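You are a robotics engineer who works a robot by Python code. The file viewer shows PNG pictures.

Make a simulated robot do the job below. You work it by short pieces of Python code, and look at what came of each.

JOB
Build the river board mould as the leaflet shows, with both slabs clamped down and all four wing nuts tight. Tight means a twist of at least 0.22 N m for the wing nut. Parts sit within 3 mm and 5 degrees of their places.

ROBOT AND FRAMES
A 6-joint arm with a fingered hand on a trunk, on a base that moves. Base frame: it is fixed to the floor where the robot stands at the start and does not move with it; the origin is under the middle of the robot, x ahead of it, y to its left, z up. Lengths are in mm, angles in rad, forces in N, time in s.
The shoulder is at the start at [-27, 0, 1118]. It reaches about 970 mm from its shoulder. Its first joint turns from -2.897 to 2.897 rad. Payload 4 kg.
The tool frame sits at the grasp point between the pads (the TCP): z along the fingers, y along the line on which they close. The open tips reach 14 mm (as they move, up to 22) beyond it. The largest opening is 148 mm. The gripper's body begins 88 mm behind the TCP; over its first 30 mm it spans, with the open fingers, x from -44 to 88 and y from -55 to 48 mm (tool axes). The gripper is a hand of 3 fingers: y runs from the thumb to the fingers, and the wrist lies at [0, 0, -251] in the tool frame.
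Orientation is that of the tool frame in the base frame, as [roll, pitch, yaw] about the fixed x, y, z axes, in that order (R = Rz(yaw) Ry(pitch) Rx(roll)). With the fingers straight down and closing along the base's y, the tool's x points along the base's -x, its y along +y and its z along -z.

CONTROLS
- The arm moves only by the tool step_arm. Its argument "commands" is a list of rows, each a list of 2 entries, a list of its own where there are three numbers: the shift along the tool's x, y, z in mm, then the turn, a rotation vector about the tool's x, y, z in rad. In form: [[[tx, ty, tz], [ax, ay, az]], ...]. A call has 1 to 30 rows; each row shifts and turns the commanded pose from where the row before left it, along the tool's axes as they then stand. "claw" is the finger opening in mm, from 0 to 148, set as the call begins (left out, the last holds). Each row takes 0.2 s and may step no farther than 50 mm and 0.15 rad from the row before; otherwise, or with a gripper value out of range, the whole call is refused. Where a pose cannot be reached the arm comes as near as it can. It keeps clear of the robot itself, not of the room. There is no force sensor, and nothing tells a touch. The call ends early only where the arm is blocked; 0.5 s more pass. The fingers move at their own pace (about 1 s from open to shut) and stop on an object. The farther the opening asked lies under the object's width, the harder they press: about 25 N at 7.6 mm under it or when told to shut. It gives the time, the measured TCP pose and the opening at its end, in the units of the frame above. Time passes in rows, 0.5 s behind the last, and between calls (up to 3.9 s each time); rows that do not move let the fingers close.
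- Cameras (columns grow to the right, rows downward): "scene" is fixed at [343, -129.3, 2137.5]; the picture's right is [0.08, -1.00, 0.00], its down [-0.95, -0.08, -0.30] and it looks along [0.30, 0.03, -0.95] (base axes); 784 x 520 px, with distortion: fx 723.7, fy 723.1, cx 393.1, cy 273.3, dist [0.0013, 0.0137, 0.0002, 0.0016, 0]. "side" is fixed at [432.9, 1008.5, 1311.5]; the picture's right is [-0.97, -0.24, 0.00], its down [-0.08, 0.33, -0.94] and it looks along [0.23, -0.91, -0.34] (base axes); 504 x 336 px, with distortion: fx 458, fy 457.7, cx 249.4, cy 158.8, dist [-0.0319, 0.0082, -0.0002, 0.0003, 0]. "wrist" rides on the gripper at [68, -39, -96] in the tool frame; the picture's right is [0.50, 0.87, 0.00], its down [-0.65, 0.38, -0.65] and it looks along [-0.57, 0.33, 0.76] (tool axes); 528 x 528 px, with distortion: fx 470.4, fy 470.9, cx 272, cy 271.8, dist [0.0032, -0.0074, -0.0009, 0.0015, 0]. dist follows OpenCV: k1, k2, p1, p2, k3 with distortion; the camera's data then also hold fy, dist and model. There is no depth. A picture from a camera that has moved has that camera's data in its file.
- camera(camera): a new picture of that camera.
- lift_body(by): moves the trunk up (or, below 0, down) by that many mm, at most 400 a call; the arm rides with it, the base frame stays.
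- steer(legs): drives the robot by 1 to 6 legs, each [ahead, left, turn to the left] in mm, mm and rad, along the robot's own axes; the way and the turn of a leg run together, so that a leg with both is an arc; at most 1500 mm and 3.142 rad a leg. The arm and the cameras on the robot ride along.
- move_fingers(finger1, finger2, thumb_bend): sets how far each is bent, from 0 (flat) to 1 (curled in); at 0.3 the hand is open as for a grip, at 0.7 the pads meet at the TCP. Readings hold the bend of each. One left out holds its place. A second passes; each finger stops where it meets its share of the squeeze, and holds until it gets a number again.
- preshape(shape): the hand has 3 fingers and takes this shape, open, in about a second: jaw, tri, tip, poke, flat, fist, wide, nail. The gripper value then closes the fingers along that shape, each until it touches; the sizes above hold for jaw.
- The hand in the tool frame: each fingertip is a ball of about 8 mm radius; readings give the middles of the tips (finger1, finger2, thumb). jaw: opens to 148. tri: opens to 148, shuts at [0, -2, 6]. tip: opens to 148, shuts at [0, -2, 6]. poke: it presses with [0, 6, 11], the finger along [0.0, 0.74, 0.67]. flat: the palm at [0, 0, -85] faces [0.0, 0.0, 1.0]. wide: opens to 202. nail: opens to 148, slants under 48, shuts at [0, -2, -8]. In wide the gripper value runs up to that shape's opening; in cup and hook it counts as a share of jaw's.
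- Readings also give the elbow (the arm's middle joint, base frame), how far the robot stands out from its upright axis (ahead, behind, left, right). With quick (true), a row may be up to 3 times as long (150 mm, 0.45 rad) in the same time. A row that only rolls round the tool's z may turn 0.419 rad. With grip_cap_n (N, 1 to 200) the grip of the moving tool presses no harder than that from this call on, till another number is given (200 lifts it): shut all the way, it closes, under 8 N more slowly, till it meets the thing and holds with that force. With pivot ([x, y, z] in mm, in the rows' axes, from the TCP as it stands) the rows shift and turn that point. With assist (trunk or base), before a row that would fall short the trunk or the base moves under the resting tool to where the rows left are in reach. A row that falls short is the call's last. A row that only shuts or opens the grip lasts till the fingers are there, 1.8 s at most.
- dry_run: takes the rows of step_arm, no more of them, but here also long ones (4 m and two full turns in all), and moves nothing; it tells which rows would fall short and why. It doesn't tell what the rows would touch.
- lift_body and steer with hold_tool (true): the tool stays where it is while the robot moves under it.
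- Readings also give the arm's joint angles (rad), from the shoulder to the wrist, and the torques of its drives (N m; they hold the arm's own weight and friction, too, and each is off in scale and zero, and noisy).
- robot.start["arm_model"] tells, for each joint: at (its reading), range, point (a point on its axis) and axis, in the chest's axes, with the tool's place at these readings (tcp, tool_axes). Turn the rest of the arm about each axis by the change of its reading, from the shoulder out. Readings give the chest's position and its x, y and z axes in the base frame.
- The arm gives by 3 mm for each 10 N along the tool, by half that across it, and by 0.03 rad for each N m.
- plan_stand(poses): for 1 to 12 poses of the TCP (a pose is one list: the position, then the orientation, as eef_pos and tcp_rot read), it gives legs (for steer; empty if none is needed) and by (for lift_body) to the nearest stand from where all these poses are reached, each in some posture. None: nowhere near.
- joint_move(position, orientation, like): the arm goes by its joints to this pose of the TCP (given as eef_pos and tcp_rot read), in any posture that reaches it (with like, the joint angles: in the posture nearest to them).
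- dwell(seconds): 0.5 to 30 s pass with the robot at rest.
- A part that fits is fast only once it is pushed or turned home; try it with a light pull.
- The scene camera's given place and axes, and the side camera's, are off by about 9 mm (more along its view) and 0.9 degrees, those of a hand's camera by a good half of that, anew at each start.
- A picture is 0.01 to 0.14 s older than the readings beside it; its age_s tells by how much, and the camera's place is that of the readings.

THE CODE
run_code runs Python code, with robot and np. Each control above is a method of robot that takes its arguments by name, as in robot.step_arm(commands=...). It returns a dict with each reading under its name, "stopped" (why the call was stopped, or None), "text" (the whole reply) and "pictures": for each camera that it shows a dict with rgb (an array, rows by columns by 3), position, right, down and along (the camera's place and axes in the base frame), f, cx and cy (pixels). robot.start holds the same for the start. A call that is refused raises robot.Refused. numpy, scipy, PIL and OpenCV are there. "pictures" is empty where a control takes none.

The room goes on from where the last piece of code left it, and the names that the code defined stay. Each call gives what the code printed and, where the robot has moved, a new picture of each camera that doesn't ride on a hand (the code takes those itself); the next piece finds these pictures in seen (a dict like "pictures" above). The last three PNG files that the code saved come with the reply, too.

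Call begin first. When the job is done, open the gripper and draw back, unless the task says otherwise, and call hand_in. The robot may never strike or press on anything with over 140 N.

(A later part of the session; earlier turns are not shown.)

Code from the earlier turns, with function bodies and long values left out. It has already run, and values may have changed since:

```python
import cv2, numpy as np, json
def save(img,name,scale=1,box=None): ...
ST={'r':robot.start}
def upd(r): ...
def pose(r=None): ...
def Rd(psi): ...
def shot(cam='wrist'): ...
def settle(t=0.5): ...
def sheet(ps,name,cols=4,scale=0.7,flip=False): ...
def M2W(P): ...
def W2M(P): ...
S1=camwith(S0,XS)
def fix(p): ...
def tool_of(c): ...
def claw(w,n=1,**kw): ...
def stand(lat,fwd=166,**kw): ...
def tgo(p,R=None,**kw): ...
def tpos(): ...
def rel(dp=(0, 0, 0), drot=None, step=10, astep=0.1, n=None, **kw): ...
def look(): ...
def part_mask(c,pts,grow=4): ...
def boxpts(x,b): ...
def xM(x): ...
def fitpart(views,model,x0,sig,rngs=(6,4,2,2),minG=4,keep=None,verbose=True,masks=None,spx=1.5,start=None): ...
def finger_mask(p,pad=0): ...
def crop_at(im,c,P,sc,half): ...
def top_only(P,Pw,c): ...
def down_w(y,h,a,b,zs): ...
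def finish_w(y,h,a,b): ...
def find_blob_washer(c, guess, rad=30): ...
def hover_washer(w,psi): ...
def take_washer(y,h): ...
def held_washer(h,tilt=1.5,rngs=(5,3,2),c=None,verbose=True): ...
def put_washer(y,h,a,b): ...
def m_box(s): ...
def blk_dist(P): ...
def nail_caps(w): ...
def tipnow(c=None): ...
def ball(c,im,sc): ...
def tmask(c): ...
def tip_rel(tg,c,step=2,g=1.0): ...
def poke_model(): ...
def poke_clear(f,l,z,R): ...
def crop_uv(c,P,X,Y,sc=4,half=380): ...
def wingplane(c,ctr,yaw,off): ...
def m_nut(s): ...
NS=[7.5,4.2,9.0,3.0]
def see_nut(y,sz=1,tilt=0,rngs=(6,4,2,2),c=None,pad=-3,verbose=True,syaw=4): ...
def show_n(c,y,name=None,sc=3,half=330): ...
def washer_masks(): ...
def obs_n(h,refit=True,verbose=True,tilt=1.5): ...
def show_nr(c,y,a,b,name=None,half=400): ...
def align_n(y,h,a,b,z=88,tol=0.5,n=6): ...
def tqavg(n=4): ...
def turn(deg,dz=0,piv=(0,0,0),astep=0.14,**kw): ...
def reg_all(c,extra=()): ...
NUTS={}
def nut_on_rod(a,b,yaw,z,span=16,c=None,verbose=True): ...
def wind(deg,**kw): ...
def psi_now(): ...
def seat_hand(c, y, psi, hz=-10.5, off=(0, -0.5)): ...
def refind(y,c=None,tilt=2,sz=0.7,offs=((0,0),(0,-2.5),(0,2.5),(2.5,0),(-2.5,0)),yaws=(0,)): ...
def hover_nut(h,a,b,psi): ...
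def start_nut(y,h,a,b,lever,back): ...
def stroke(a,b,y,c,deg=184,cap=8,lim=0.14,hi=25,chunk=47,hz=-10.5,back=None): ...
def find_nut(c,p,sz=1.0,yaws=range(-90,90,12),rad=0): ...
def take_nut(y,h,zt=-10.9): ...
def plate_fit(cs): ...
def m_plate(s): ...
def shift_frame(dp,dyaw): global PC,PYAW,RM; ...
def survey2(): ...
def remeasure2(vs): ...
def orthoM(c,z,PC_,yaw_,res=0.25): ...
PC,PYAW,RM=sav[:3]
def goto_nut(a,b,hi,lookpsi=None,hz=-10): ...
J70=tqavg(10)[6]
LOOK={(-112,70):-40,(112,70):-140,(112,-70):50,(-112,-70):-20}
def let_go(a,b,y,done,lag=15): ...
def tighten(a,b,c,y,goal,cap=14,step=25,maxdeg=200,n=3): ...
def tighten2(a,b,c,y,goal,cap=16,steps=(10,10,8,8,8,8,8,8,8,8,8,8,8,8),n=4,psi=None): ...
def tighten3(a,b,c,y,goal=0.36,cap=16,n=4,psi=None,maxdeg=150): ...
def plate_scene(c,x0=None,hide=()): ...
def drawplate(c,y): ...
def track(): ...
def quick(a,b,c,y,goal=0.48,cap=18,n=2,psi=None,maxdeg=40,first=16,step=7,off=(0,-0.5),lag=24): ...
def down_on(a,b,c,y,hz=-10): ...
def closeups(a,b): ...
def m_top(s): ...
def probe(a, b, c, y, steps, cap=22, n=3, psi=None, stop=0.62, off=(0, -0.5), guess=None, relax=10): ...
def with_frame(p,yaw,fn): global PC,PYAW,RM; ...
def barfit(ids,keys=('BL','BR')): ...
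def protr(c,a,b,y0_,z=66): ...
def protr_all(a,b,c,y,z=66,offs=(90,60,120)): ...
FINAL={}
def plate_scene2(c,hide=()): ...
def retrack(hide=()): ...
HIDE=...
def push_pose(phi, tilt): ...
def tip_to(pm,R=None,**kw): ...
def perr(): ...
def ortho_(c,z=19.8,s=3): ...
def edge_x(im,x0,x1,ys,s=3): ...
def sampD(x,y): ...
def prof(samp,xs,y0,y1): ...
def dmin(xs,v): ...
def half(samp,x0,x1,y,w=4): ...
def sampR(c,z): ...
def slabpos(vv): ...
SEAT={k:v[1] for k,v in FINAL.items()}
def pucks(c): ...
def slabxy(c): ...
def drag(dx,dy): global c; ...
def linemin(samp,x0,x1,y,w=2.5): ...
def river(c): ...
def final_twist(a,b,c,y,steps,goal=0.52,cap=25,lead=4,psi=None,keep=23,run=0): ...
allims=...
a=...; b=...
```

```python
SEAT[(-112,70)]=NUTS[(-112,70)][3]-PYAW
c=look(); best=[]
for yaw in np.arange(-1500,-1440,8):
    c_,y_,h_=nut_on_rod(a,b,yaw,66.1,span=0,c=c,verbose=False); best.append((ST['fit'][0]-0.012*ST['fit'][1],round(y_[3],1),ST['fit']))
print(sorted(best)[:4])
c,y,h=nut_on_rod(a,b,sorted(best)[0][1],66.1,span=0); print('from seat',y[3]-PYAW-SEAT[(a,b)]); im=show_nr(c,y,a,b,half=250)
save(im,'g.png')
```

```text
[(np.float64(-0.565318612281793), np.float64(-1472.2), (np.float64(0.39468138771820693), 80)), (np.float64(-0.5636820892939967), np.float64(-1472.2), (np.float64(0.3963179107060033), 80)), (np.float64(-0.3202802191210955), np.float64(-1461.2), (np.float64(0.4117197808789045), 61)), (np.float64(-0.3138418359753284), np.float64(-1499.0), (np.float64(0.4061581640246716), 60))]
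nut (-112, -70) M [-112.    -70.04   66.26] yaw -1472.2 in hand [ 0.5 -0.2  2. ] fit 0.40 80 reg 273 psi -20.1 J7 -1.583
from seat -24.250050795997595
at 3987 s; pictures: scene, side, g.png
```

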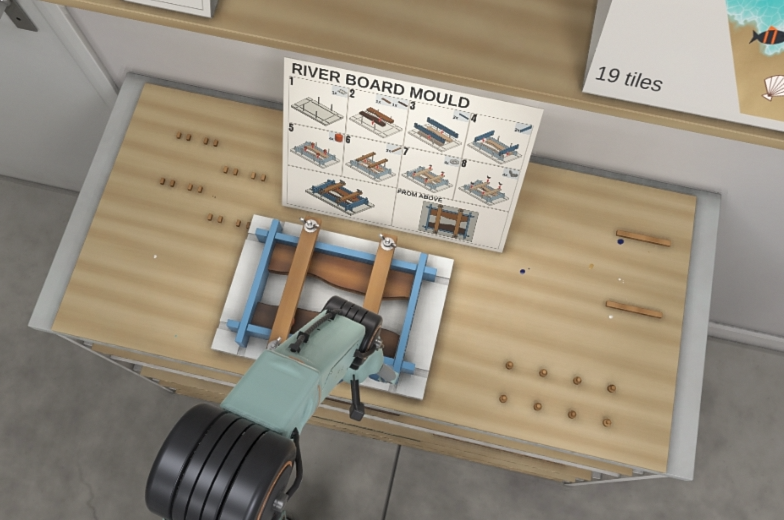

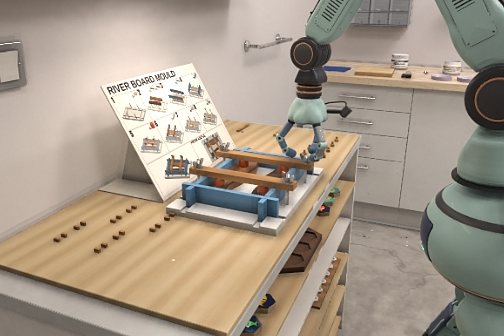

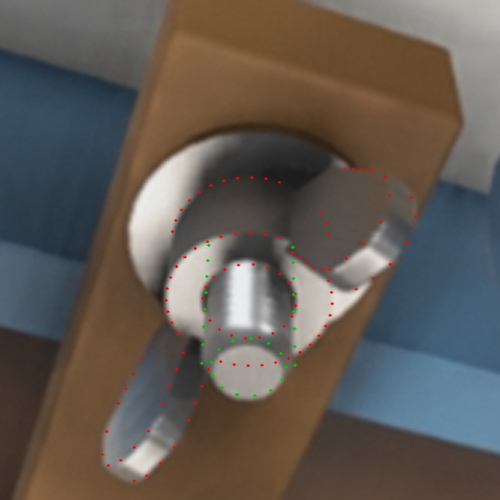

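```python
def refit(a,b,guess,span=40,z=66.1):
    c=look(); best=[]
    for yaw in np.arange(guess-span,guess+span+1,8):
        c_,y_,h_=nut_on_rod(a,b,yaw,z,span=0,c=c,verbose=False); best.append((ST['fit'][0]-0.012*ST['fit'][1],y_[3]))
    return nut_on_rod(a,b,min(best)[1],z,span=0,c=c)
def to_stop(a,b,c,y,steps,goal=0.54,cap=25,lead=4,hz=-9.8,psi=None):
    assert ST['fit'][0]<0.56 and ST['fit'][1]>=60,ST['fit']
    hi=np.degrees(ST['r']['robot x, y, heading'][2]-ST['r']['joint angles'][0])-90+np.degrees(2.85)
    if psi is None: psi=y[3]-lead+180*np.floor((hi-y[3]+lead)/180)
    seat_hand(c,y,psi,hz); T0=tqavg(4); claw(24,1,grip_cap_n=cap); claw(0,2); done=0; L=[]; ims=[]; print('psi0 %.0f zero %.3f'%(psi,T0[6])); t=0
    def pic(): cg=fix(shot()); ims.append(crop_at(cv2.resize(cg['rgb'],None,fx=2,fy=2,interpolation=cv2.INTER_CUBIC),cg,y[:3],2,195))
    for d in steps:
        if t>0.4: d=min(d,4)
        turn(d,0); done+=d; T=(np.array(ST['r']['joint torques'])+2*tqavg(2))/3; t=T[6]-J70; L.append((int(done),round(float(t),2))); pic()
        if t>=goal: break
    hold=tqavg(3)[6]-J70; print(L,'held %.2f'%hold); R=[]
    tq=lambda:round(float(ST['r']['joint torques'][6]-J70),2)
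    claw(15,1); R.append(tq()); pic()
    if hold>0.42:
        for i in range(2): turn(-7); R.append(tq())
    pic(); claw(22,1); R.append(tq()); claw(46,2); R.append(tq()); pic()
    print('release',R); rel((0,0,24),step=6); ST['ims']=ims; rel0=y[3]-PYAW
    wind(psi_now()-LOOK[(a,b)]); retrack(HIDE[(a,b)]); c,y,h=refit(a,b,rel0-max(done+lead-12-50*hold,0)+PYAW,24)
    print('  turned %.1f, from old seat %.1f'%(rel0-y[3]+PYAW,y[3]-PYAW-SEAT[(a,b)])); FINAL[(a,b)]=(round(hold,2),round(y[3]-PYAW,1)); return c,y
c,y=down_on(a,b,c,y,hz=-9.7)
c,y=to_stop(a,b,c,y,[16,8]+[7]*10)
sheet(ST['ims'][-12:],'g.png',4,1)
```

```text
nut (-112, -70) M [-112.06  -70.     66.44] yaw -1472.2 in hand [ 0.2  0.1 -9.8] fit 0.35 82 reg 198 psi -20.1 J7 -1.587
psi0 -36 zero 0.057
[(16, 0.04), (24, 0.28), (31, 0.42), (35, 0.49), (39, 0.49), (43, 0.22), (50, 0.68)] held 0.68
release [0.15, 0.18, 0.02, 0.19, -0.08]
plate [-7.45 -9.12  1.5 ] step [-2.96 -6.4 ] 0.61 (np.float64(0.07718426577018246), 270)
nut (-112, -70) M [-111.96  -70.19   66.11] yaw -1472.5 in hand [-0.5 -8.8 14.8] fit 0.41 94 reg 354 psi -20.0 J7 -1.581
  turned 0.9, from old seat -25.2
at 4015 s; pictures: scene, side, g.png
```

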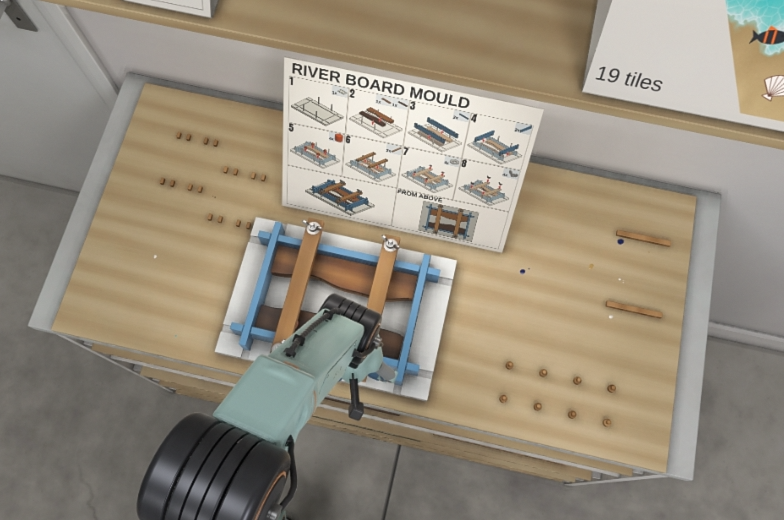

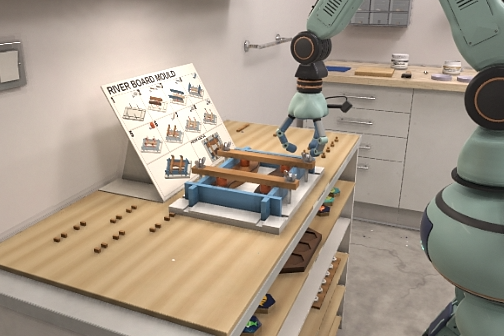

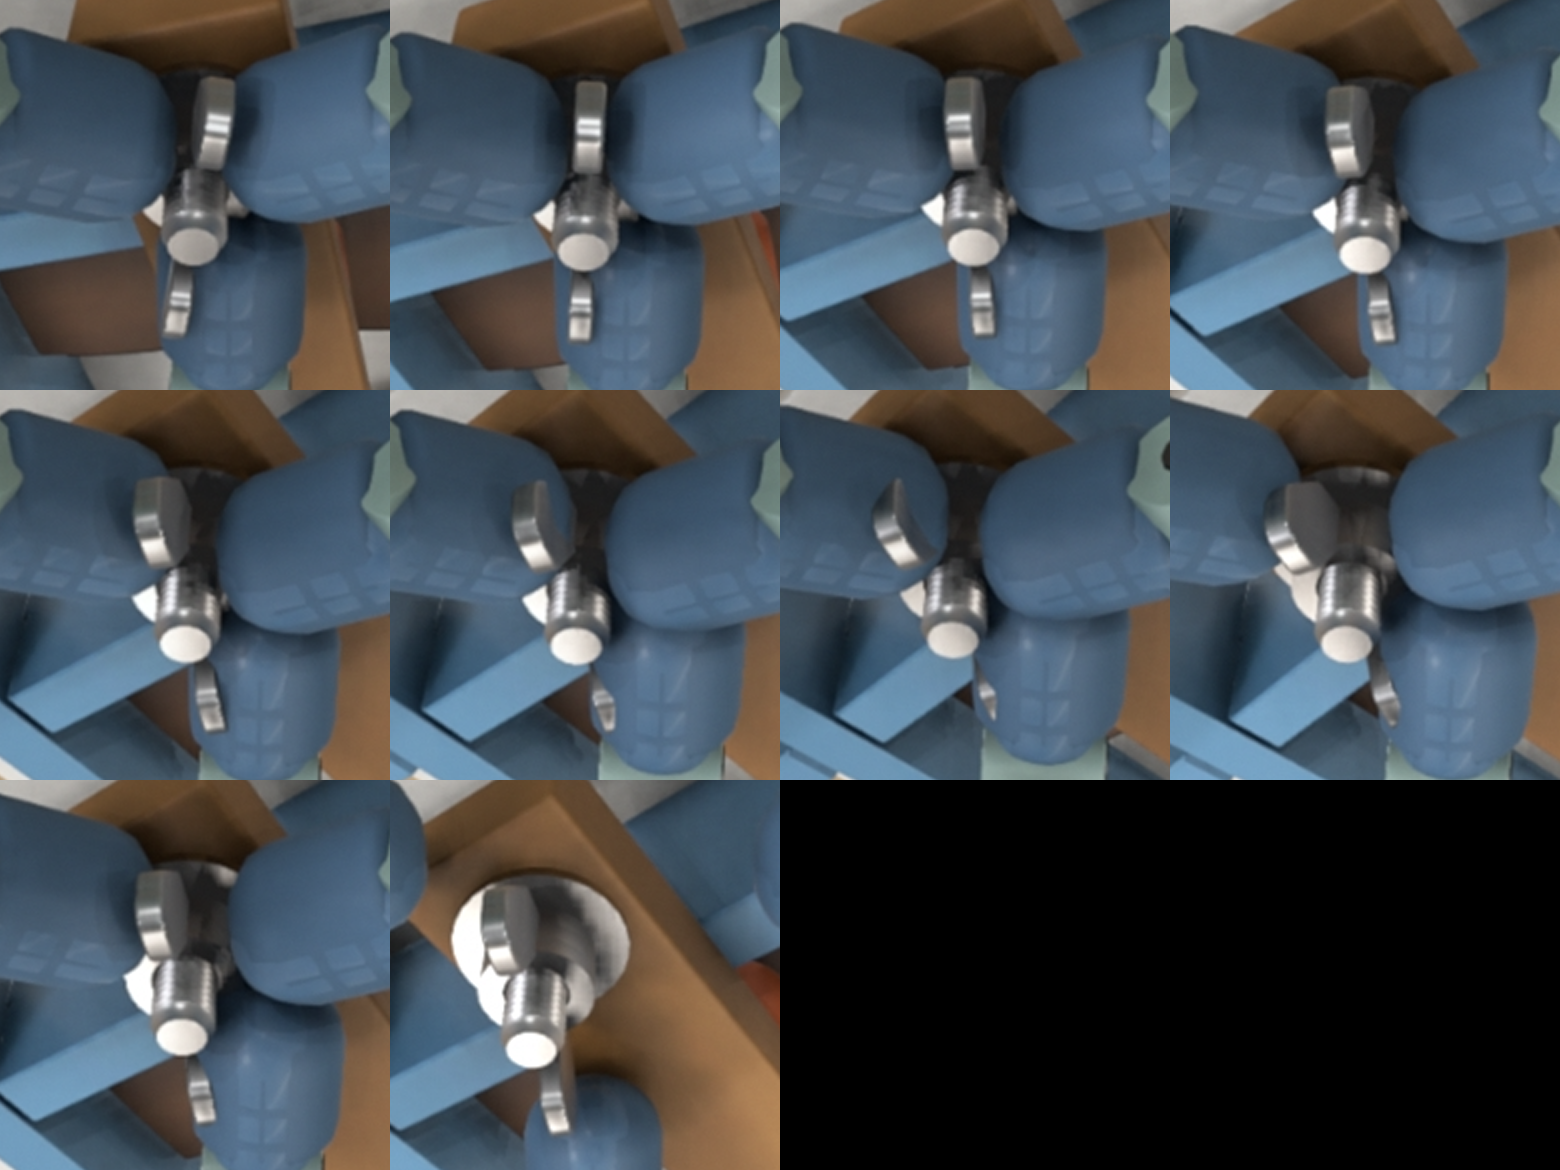

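```python
SEAT[(-112,-70)]=FINAL[(-112,-70)][1]; allims=[]
for a,b in [(112,-70),(112,70)]:
    c,y=goto_nut(a,b,60,LOOK[(a,b)],hz=-9.7); print('from seat %.1f'%(y[3]-PYAW-SEAT[(a,b)]))
    c,y=final_twist(a,b,c,y,[16,7,5,4,3],goal=0.5,psi=(y[3]-4+1260 if b>0 else None)); allims+=ST['ims'][-4:]
print(FINAL); sheet(allims,'g.png',4,1)
```

```text
nut (112, -70) M [112.31 -70.    66.48] yaw -1382.0 in hand [ 0.4  0.9 13.4] fit 0.49 93 reg 149 psi 50.0 J7 -2.728
nut (112, -70) M [112.48 -70.05  65.87] yaw -1382.0 in hand [-0.  -0.1 -9.3] fit 0.44 80 reg 132 psi 50.0 J7 -2.728
from seat 0.2
psi0 54 zero 0.098
[(16, 0.058), (23, 0.241), (28, 0.385), (32, 0.608)] held 0.57
release [0.12, 0.09, 0.07, 0.11, 0.01]
plate [-5.63 -9.5   1.78] step [ 1.82 -0.38] 0.28 (np.float64(0.056036737045882565), 121)
nut (112, -70) M [112.26 -70.01  66.39] yaw -1381.9 in hand [-1.5 -2.  13.5] fit 0.47 90 reg 152 psi 50.3 J7 -2.73
  from seat 0.0 reg [-0.2  0.2 -0. ]
nut (112, 70) M [112.27  69.95  65.84] yaw -1368.3 in hand [-0.5 -0.4 13.8] fit 0.39 84 reg 202 psi -139.9 J7 0.834
nut (112, 70) M [112.08  70.    65.17] yaw -1368.1 in hand [-0.1 -0.2 -8.7] fit 0.50 68 reg 104 psi -139.9 J7 0.833
from seat 0.5
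psi0 -112 zero 0.095
[(16, 0.155), (23, 0.425), (28, 0.545)] held 0.50
release [0.05, 0.07, 0.02, 0.05, 0.03]
plate [-5.86 -9.45  1.75] step [-0.23  0.05] -0.03 (np.float64(0.08937769278665225), 202)
nut (112, 70) M [112.24  69.96  65.98] yaw -1368.6 in hand [-0.  -0.8 13.4] fit 0.37 74 reg 191 psi -139.9 J7 0.827
  from seat 0.0 reg [ 0.5  0.2 -0.1]
{(-112, -70): (np.float64(0.68), np.float64(-1463.9)), (112, -70): (np.float64(0.57), np.float64(-1373.5)), (112, 70): (np.float64(0.5), np.float64(-1360.2)), (-112, 70): (np.float64(0.56), np.float64(-1479.0))}
at 4074 s; pictures: scene, side, g.png
```

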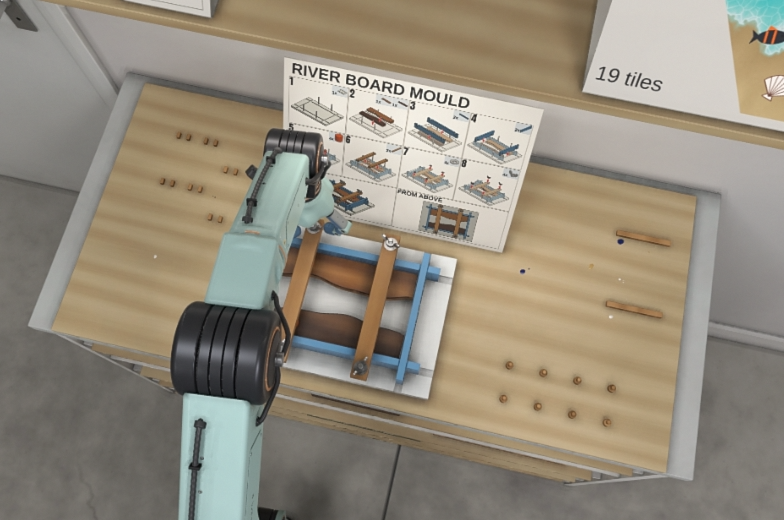

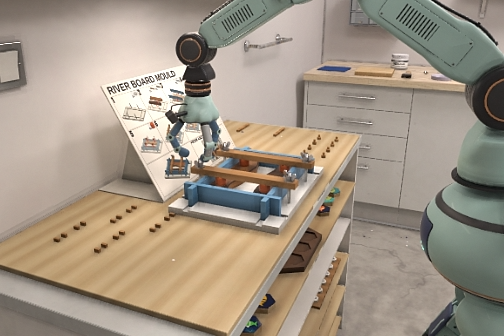

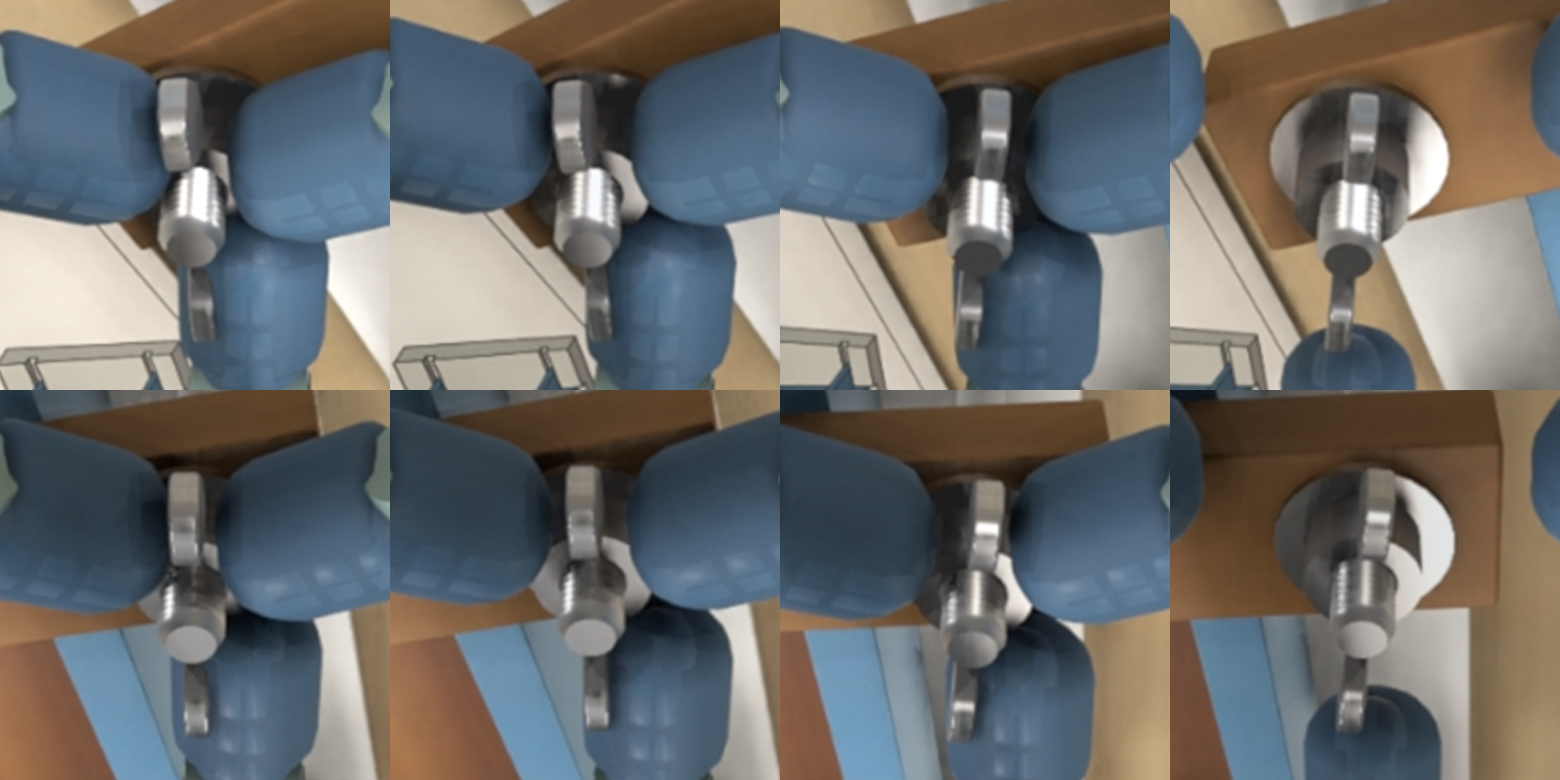

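```python
a,b=-112,70
c,y=goto_nut(a,b,60,LOOK[(a,b)],hz=-9.7); print('from seat %.1f'%(y[3]-PYAW-SEAT[(a,b)]))
c,y=final_twist(a,b,c,y,[16,7,5,4,3],goal=0.5)
print(FINAL); sheet(ST['ims'][-8:],'g.png',4,1)
```

```text
nut (-112, 70) M [-112.04   69.99   66.35] yaw -1477.1 in hand [ 0.3 -0.1 13.8] fit 0.31 82 reg 277 psi -40.0 J7 -0.841
nut (-112, 70) M [-112.09   70.04   66.44] yaw -1477.0 in hand [ 0.5 -0.2 -9.2] fit 0.44 83 reg 295 psi -40.0 J7 -0.84
from seat 0.1
psi0 -41 zero 0.053
[(16, 0.051), (23, 0.215), (28, 0.348), (32, 0.545)] held 0.48
release [0.18, 0.08, 0.1, 0.11, 0.04]
plate [ -6.09 -10.63   1.86] step [-0.23 -1.18] 0.11 (np.float64(0.10671264417687613), 305)
nut (-112, 70) M [-112.06   69.9    66.31] yaw -1476.9 in hand [-0.7 -2.3 14.3] fit 0.43 85 reg 274 psi -40.0 J7 -0.836
  from seat 0.1 reg [ 0.2 -0.4 -0.1]
{(-112, -70): (np.float64(0.68), np.float64(-1463.9)), (112, -70): (np.float64(0.57), np.float64(-1373.5)), (112, 70): (np.float64(0.5), np.float64(-1360.2)), (-112, 70): (np.float64(0.48), np.float64(-1468.7))}
at 4104 s; pictures: scene, side, g.png
```

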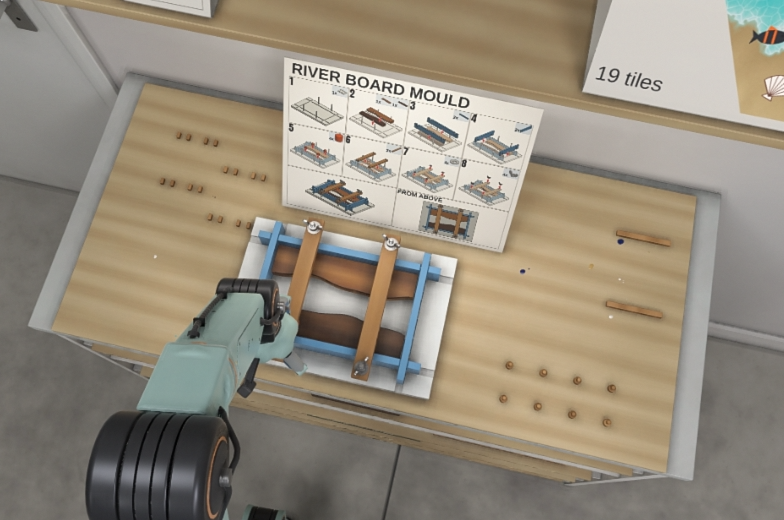

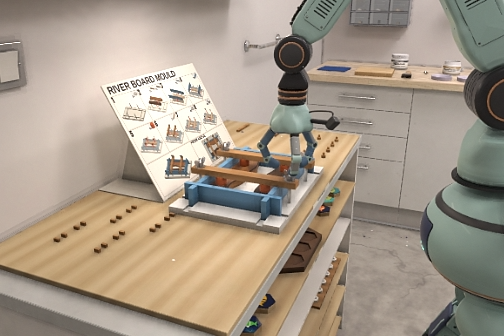

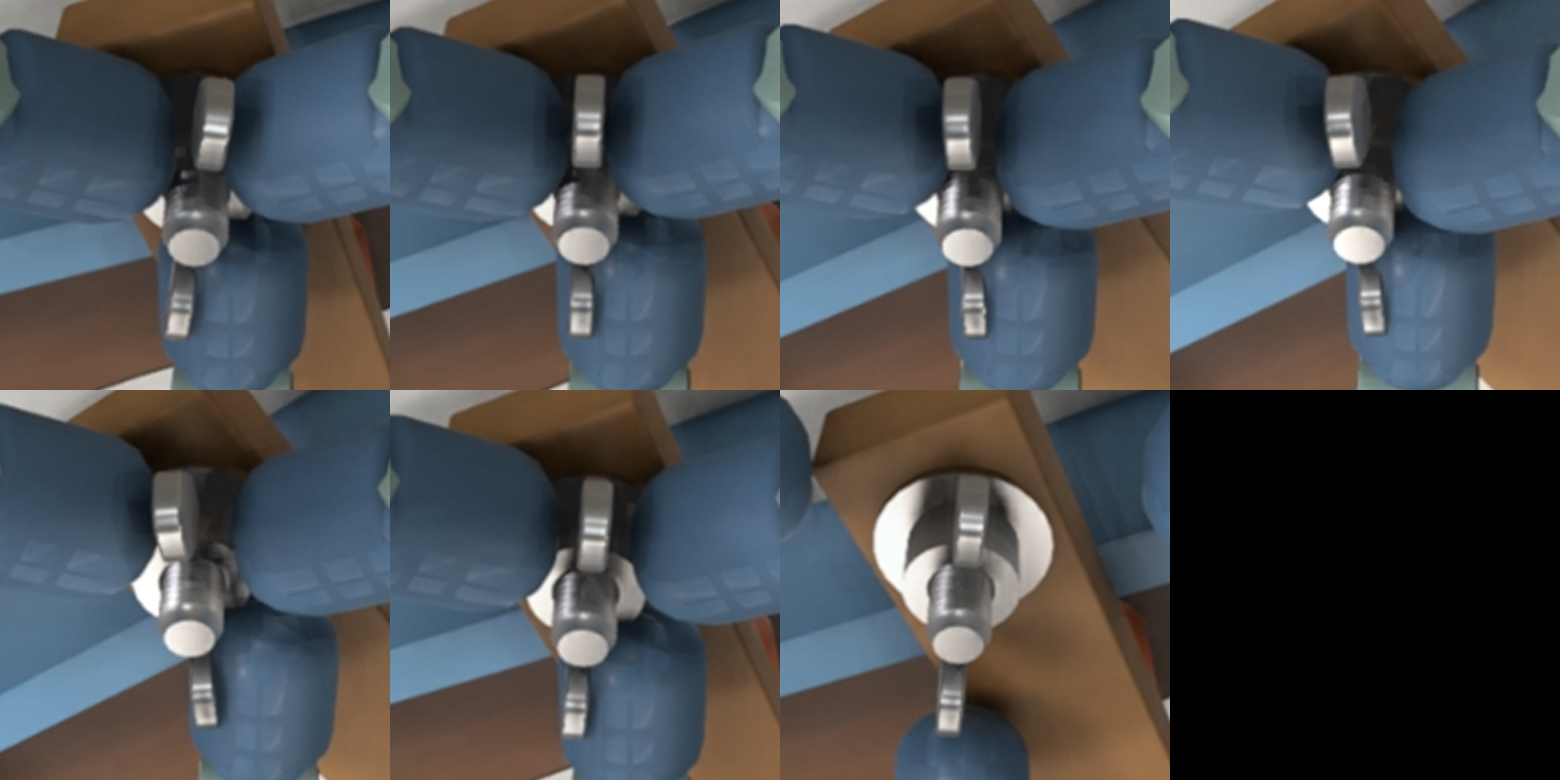

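```python
SEAT={k:v[1] for k,v in FINAL.items()}
rel((0,0,20),step=8); tgo(np.r_[tpos()[:2],1020],step=20)
tgo(np.r_[M2W([-20,0,0])[:2],1030],Rd(-20),step=30)
upd(robot.preshape(shape='jaw')); claw(148,2,grip_cap_n=25)
stand(50,0); HP=[(150,330,420,520)]; print(perr().round(2),ST['fit'])
Rp=push_pose(PYAW+90,-21); HP=[(320,255,560,440)]
tip_to([-62,-210,150],step=30); tip_to([-62,-208,20],step=20); tip_to([-62,-207,-3],step=5); T0=tqavg(2); F0=np.array(ST['r']['fingertips'][1])
cw=look(); c=reg_all(cw); pt,Rt=tool_of(c); tm=W2M(pt+Rt@F0); ta=W2M(tpos()+pose()[1]@F0); print('tip by camera',tm.round(1),'arm',ta.round(1),F0,ST['reg'])
assert abs(ta[2]+3)<2.5 and abs(tm[2]+3)<2.5
rel(RM@[0,-198.5-ta[1],0],step=2); settle(1.0)
for i in range(16):
    e=perr(); f=np.array(ST['r']['fingertips'][1]); dT=np.array(ST['r']['joint torques'])-T0; print(e.round(2),dT.round(1),f,W2M(tpos()+pose()[1]@f).round(1))
    if e[1]>-1.8 or abs(dT[0])>14: break
    if np.linalg.norm(f-F0)<2.5: rel(RM@[0,2.0 if e[1]<-6 else 1.0,0],step=1)
    settle(1.5); settle(1.0)
rel(RM@[0,-10,3],step=4); tip_to([-62,-212,150],step=20)
HP=[(320,230,560,440)]; print(perr().round(2))
```

```text
stand: fwd -2 lat 54 head -0.142
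[ -4.35 -11.48   1.89] (np.float64(0.0816325724823443), 283)
tip by camera [ -62.4 -208.2   -3. ] arm [ -62.8 -206.6   -1.9] [-71.3  40.9   6.1] (array([ 0.427, -0.842, -0.712]), np.int64(33), np.float64(0.268007563920709))
[ -4.43 -11.72   1.92] [ 0.1  0.1 -0.2  0.5  0.   0.   0. ] [-71.3  40.9   6.1] [ -61.5 -198.7   -2.8]
[ -4.45 -11.72   1.92] [-0.2  0.4 -0.3  0.5  0.2  0.  -0. ] [-71.3  40.9   6.1] [ -62.3 -198.    -2.9]
[ -4.46 -11.67   1.92] [-3.2  1.5  0.4  0.7  1.1 -0.   0.1] [-70.4  39.8   5.4] [ -63.1 -198.6   -1.7]
[ -4.48 -11.58   1.91] [-5.2  1.2  0.   1.   1.7 -0.2  0.1] [-70.3  41.1   5.5] [ -64.1 -198.4   -2.1]
[-4.33 -8.93  1.7 ] [-5.5  1.8  0.   1.4  2.1 -0.2  0.1] [-71.1  41.    5.8] [ -62.7 -198.2   -2.6]
[-4.19 -7.43  1.6 ] [-5.3  0.9  0.   0.1  1.8 -0.4  0.1] [-71.   41.    6.5] [ -62.5 -197.9   -4. ]
[-3.98 -5.98  1.52] [-6.1  1.8  0.1  1.3  2.1 -0.4  0.1] [-70.9  41.5   7. ] [ -63.5 -197.9   -4.6]
[-3.78 -3.59  1.37] [-4.7  1.7  0.   1.   1.7 -0.2  0.1] [-70.8  41.1   5.1] [ -62.8 -198.    -1.8]
[-3.73 -3.24  1.35] [-4.9  2.3 -0.1  1.4  1.9 -0.3  0.1] [-70.8  41.1   5.1] [ -63.2 -198.3   -2.1]
[-3.69 -2.87  1.34] [-5.3  1.7  0.7  1.   1.8 -0.2  0.1] [-71.6  41.    4.3] [ -62.6 -196.2   -2.3]
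[-3.55 -1.72  1.27] [-6.1  1.7  0.4  0.9  2.  -0.4  0.1] [-72.   41.    5.8] [ -61.4 -196.5   -3.2]
[-3.58 -1.69  1.27]
at 4156 s; pictures: scene, side
```

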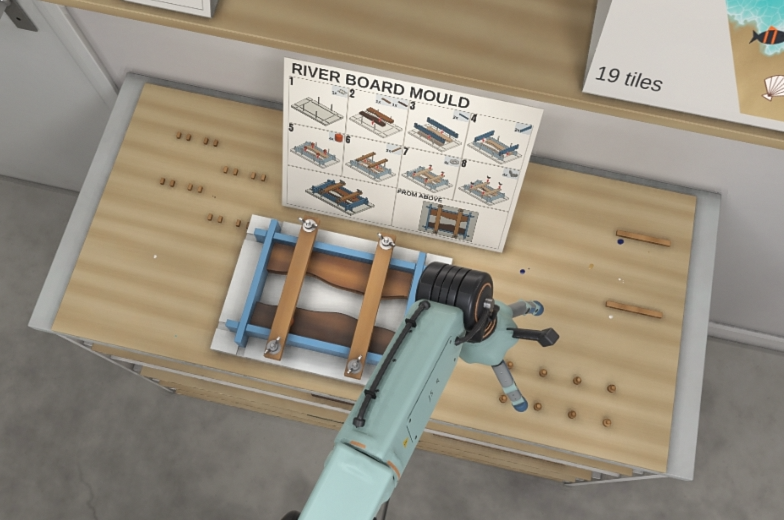

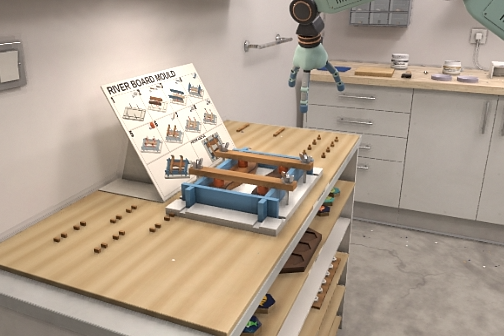

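```python
Rp=push_pose(PYAW+5,15)
tip_to([-165,0,150],step=30); tip_to([-160,162,150],step=30); tip_to([-150,162,25],step=15)
c=reg_all(look()); F0=np.array(ST['r']['fingertips'][1]); pt,Rt=tool_of(c); print('tip by camera',W2M(pt+Rt@F0).round(1),'by arm',W2M(tpos()+pose()[1]@F0).round(1),ST['reg'])
tip_to([-146,162,2],step=8); tip_to([-145,162,-4.5],step=3); T0=tqavg(2); F0=np.array(ST['r']['fingertips'][1]); ta=W2M(tpos()+pose()[1]@F0); print(ta.round(1))
HP=[(130,335,250,520)]
rel(RM@[-138.5-ta[0],0,0],step=2); settle(1.0)
for i in range(14):
    e=perr(); f=np.array(ST['r']['fingertips'][1]); dT=np.array(ST['r']['joint torques'])-T0; print(e.round(2),dT.round(1),f,W2M(tpos()+pose()[1]@f).round(1))
    if e[0]>-1.0 or e[2]<0.1 or abs(dT[3])>9: break
    if np.linalg.norm(f-F0)<2.2: rel(RM@[1.3,0.2,0],step=1)
    settle(1.5); settle(1.0)
rel(RM@[-12,0,4],step=4); tip_to([-165,160,150],step=20)
HP=[(100,300,280,520)]; print(perr().round(2))
```

```text
tip by camera [-149.8  163.3   23.6] by arm [-150.9  162.1   24.4] (array([ 0.676,  0.569, -0.381]), np.int64(144), np.float64(0.3138987715662205))
[-145.3  162.2   -6.3]
[-3.52 -1.46  1.24] [ 0.3  0.2  0.3 -0.3  0.   0.  -0. ] [-70.9  40.8   5.9] [-139.2  159.8   -5.2]
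[-3.51 -1.46  1.23] [ 1.  -1.9  0.2 -1.9 -0.2 -0.6 -0. ] [-70.2  41.3   5.3] [-139.5  161.2   -4.1]
[-3.4  -1.45  1.21] [ 1.3 -2.6  0.3 -3.4 -0.3 -0.8  0. ] [-70.5  40.8   5.4] [-139.6  160.7   -4.6]
[-0.83 -1.31  0.61] [ 0.9 -0.9  0.1 -0.9 -0.1 -0.1  0.1] [-71.1  40.8   4. ] [-140.6  160.6   -2.8]
[-0.84 -1.27  0.6 ]
at 4182 s; pictures: scene, side
```

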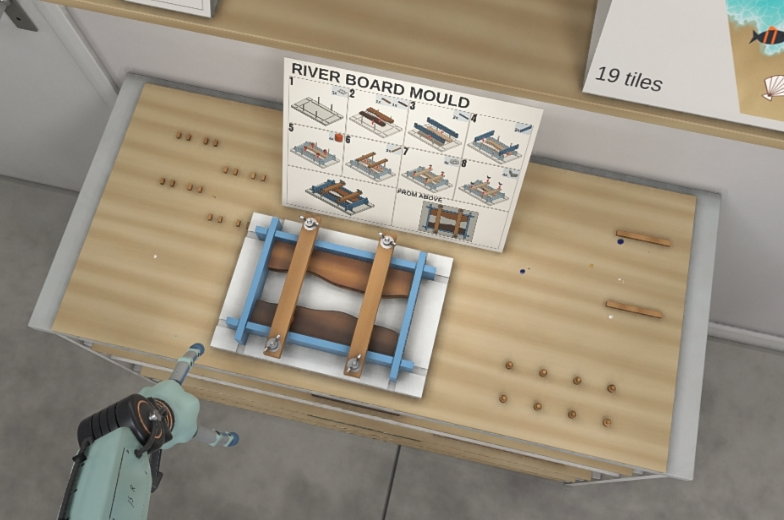

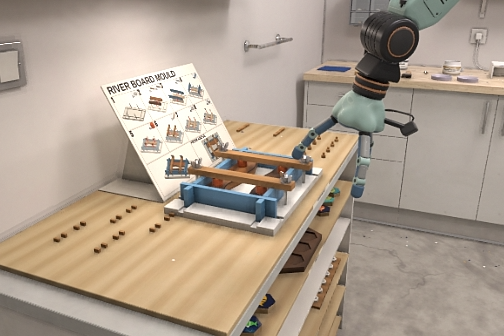

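```python
tgo(np.r_[M2W([-240,0,0])[:2],1040],Rd(-20),step=30)
HP=[]; e=perr(); print('plate',e.round(2),ST['fit'])
stand(92,185)
vs=survey2(); remeasure2(vs); slabpos(vs)
for (a,b),(hold,ry) in FINAL.items():
    x0=np.r_[M2W([a,b,66]),ry+PYAW,0,0,NS]
    yy=fitpart(vs,m_nut,x0,[0.5,0.5,1.5,6,0,0,0,0,0,0],rngs=(4,3,2),verbose=False,minG=3)
    print('nut',(a,b),'held %.2f'%hold,'M',xM(yy)[:3].round(1),'angle from seat %.1f'%(yy[3]-PYAW-ry),'%.2f %d'%ST['fit'])
    yw=fitpart(vs,m_top,np.r_[M2W([a,b,56.7]),0,0,0,12.0],[1.5,1.5,0,0,0,0,0.5],rngs=(4,3,2),verbose=False,minG=3,masks=[finger_mask(c)|part_mask(c,boxpts(yy,(-19,19,-2,2,-8,10)),2)|part_mask(c,boxpts(yy,(-6,6,-6,6,-8,10)),1) for c in vs])
    print('   washer',xM(yw)[:2].round(1),'r %.1f'%yw[6],'%.2f %d'%ST['fit'])
sheet([v['rgb'] for v in vs],'sv.png',3,1)
```

```text
plate [-0.93 -1.32  0.61] (np.float64(0.13224488105575274), 415)
stand: fwd 185 lat 88 head -0.142
BL [ 0.53 69.31 54.72 -0.16  0.03  0.63] 0.14 1113
BR [  0.36 -69.59  54.55  -0.17   0.03  -0.57] 0.12 1086
W1 [86.75  0.97 39.68 89.92  0.13 -0.4 ] 0.14 865
W2 [-86.07   0.07  39.95  89.93  -0.04  -0.02] 0.15 804
S1 [   0.36 -136.17   39.57   -0.02    0.1    -0.31] 0.12 564
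S2 [  0.55 136.49  39.94   0.01  -0.01   0.01] 0.16 458
PBL [56.58 70.8  40.11] 0.67 32
PBR [ 55.97 -69.68  40.03] 0.18 37
PFL [-55.35  69.81  40.51] 0.37 35
PFR [-57.2 -69.3  40.2] 0.41 34
{'dark': 'x -78.50 -78.50  y 1.42 (len 256.7)', 'light': 'x 79.40 79.45  y 1.37 (len 256.6)'}
nut (-112, -70) held 0.68 M [-112.   -70.2   65.9] angle from seat 0.1 0.43 408
   washer [-112.5  -69.7] r 12.1 0.54 70
nut (112, -70) held 0.57 M [112.6 -70.3  65.7] angle from seat 0.1 0.45 364
   washer [111.2 -69.3] r 12.1 0.99 54
nut (112, 70) held 0.50 M [112.6  70.   65.7] angle from seat -0.0 0.33 297
   washer [112.6  69.1] r 12.0 0.47 42
nut (-112, 70) held 0.48 M [-111.9   70.    65.9] angle from seat 0.0 0.32 325
   washer [-111.8   69.9] r 11.9 0.53 41
at 4201 s; pictures: scene, side, sv.png
```

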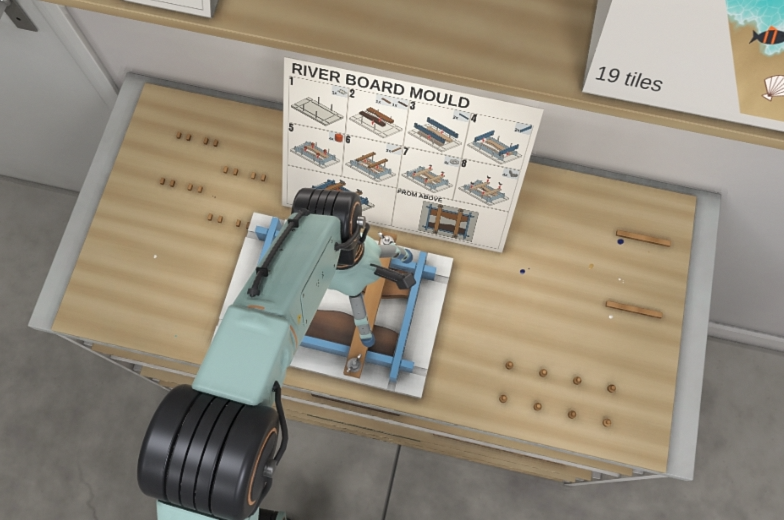

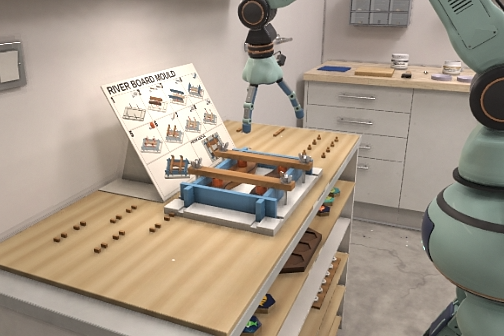

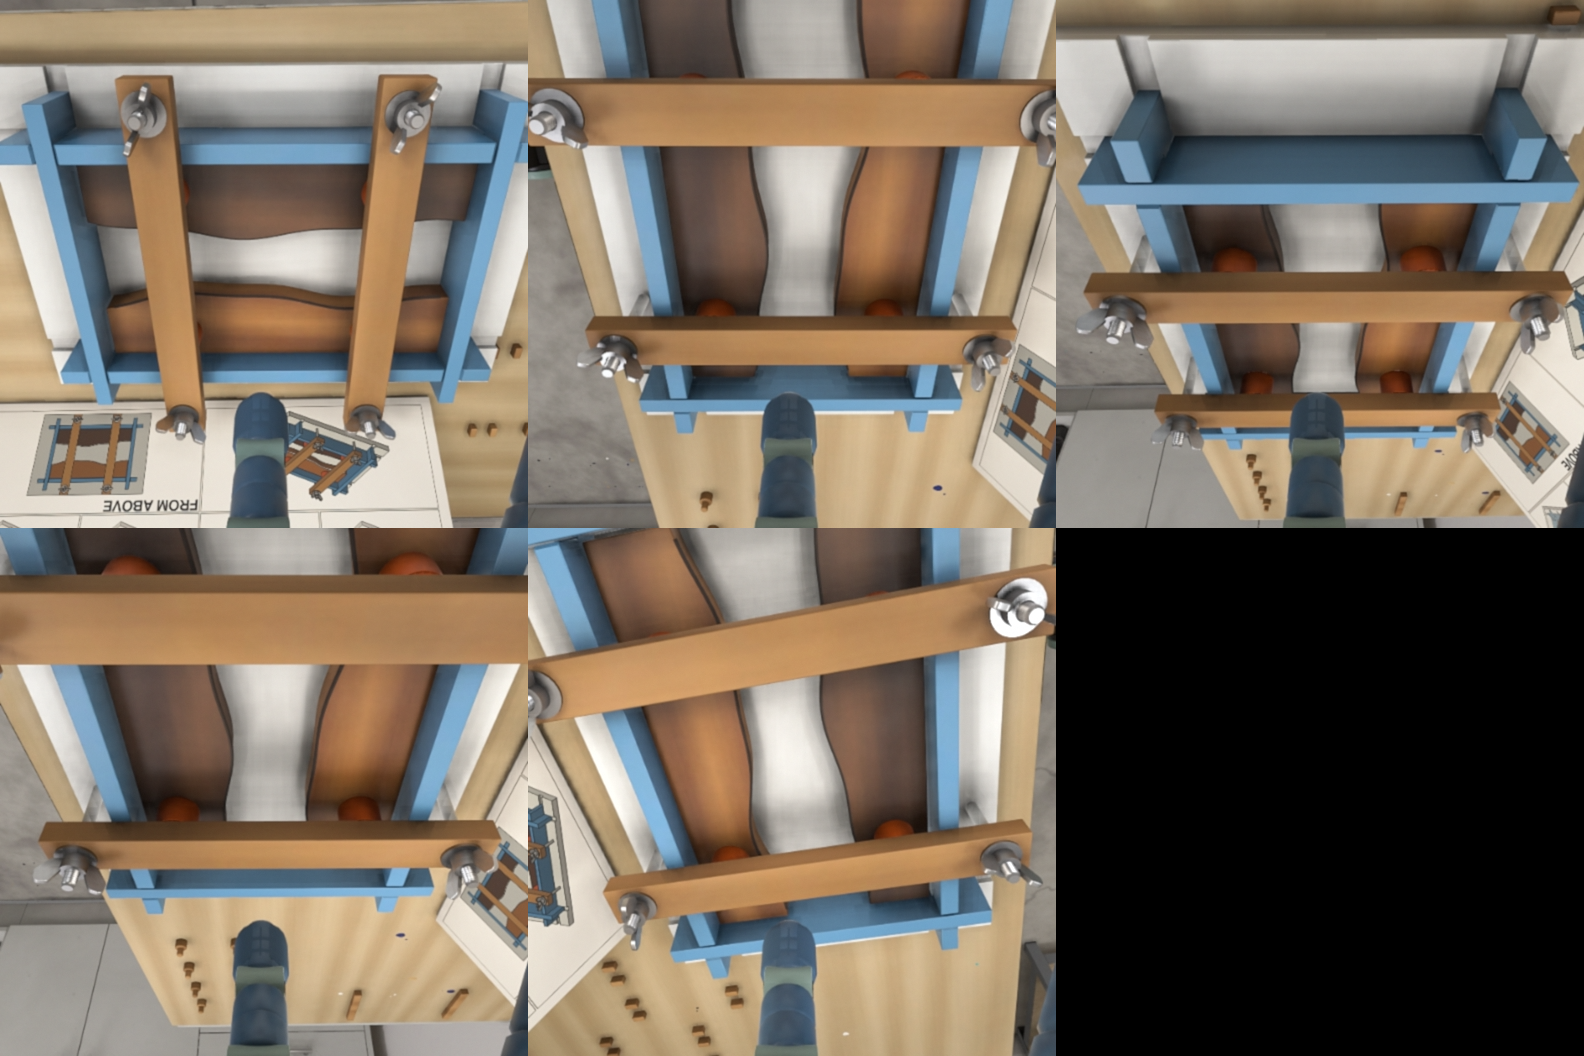

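```python
tgo(np.r_[M2W([-60,0,0])[:2],1080],Rd(-20),step=25); claw(148,1,grip_cap_n=200)
stand(50,-20); tgo(np.array([380.,120,1100]),Rd(-20),step=30); settle(3.0)
HP=[]; print(perr().round(2),ST['r']['width'],tpos().round(0))
sc=shot('scene'); save(np.vstack([cv2.resize(S1['rgb'][40:490],None,fx=1.6,fy=1.6,interpolation=cv2.INTER_CUBIC),cv2.resize(sc['rgb'][40:490],None,fx=1.6,fy=1.6,interpolation=cv2.INTER_CUBIC)]),'cmp.png')
```

```text
stand: fwd -20 lat 52 head -0.148
[-0.91 -1.32  0.63] 147.2 [ 381.  122. 1099.]
at 4210 s; pictures: scene, side, cmp.png
```

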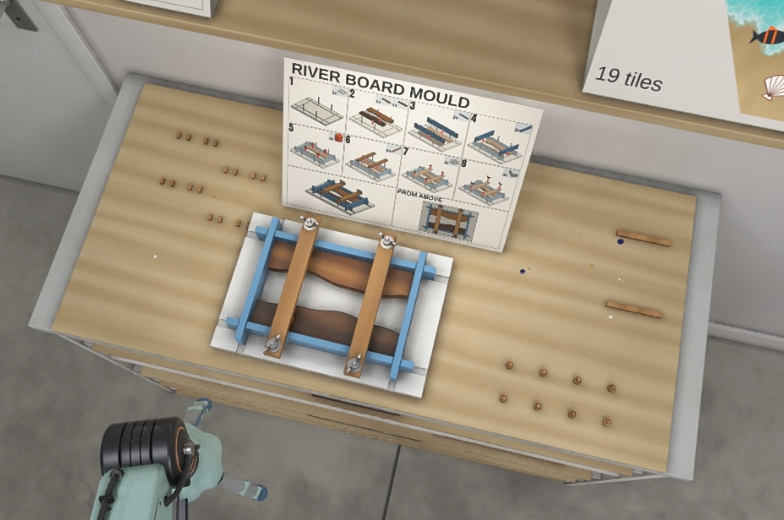

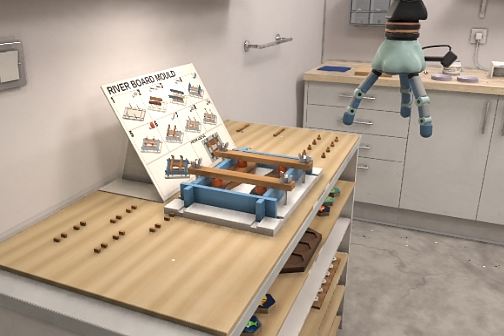

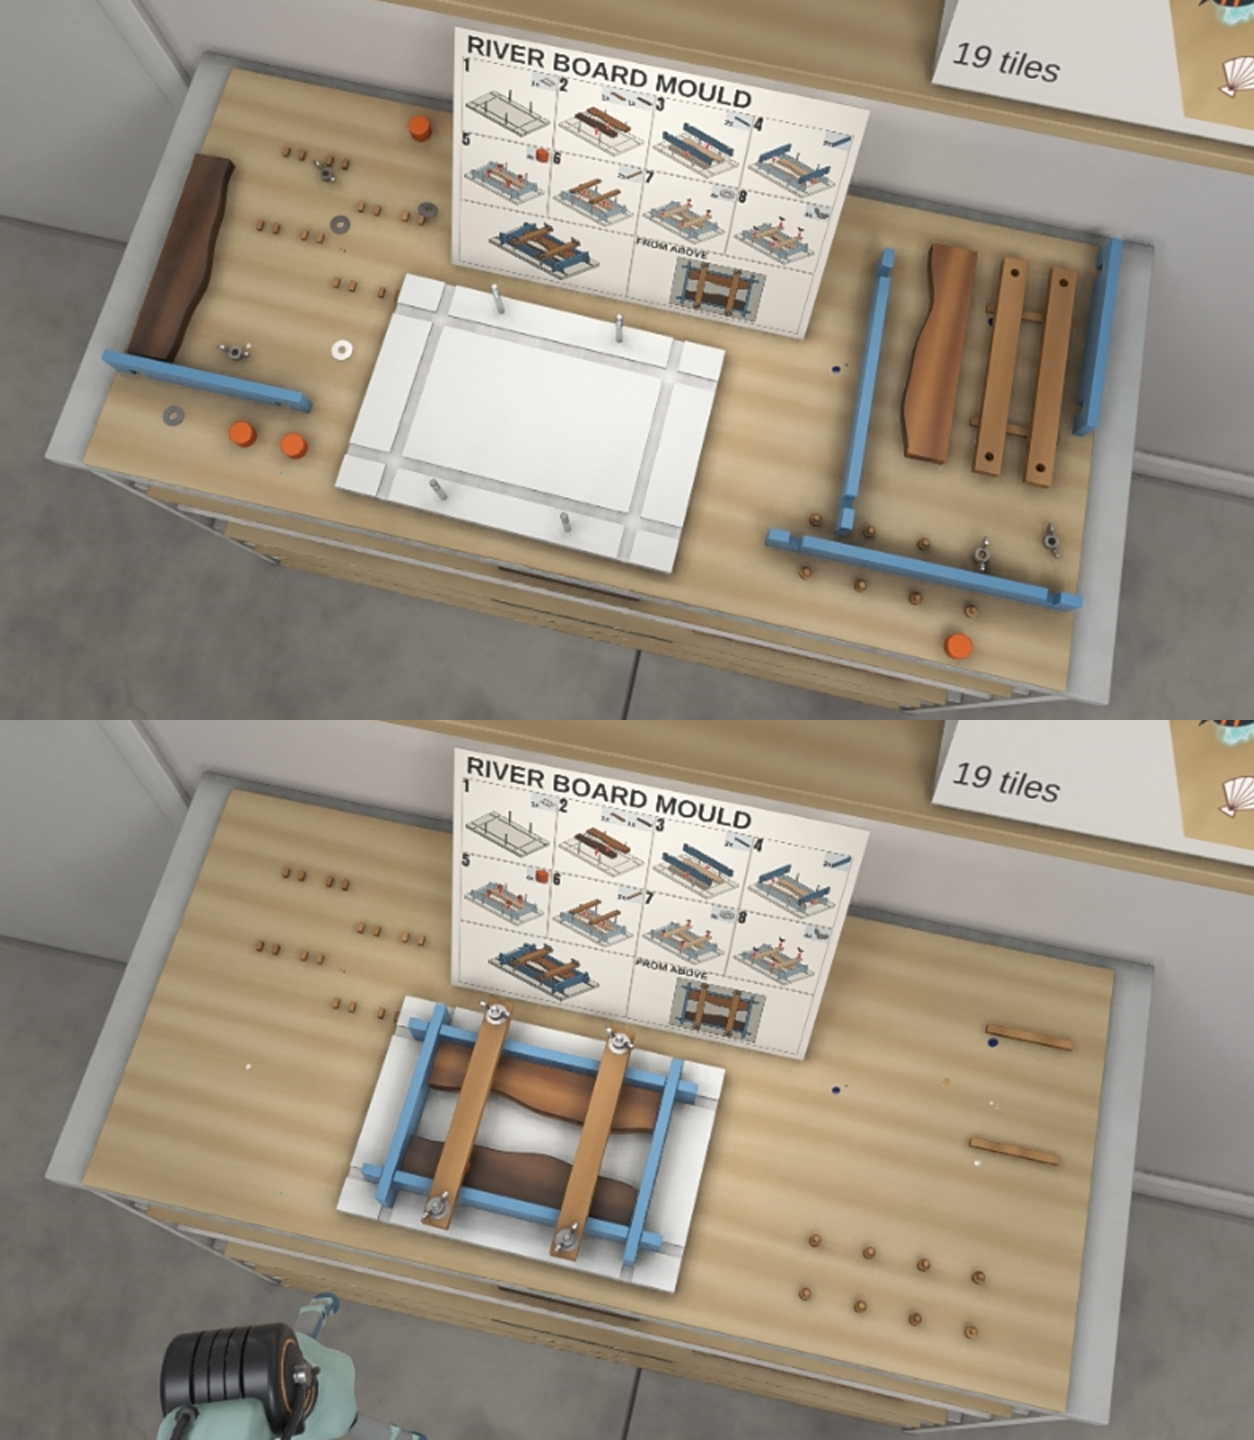

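Request:
hand_in()

```text
Handed in.
```

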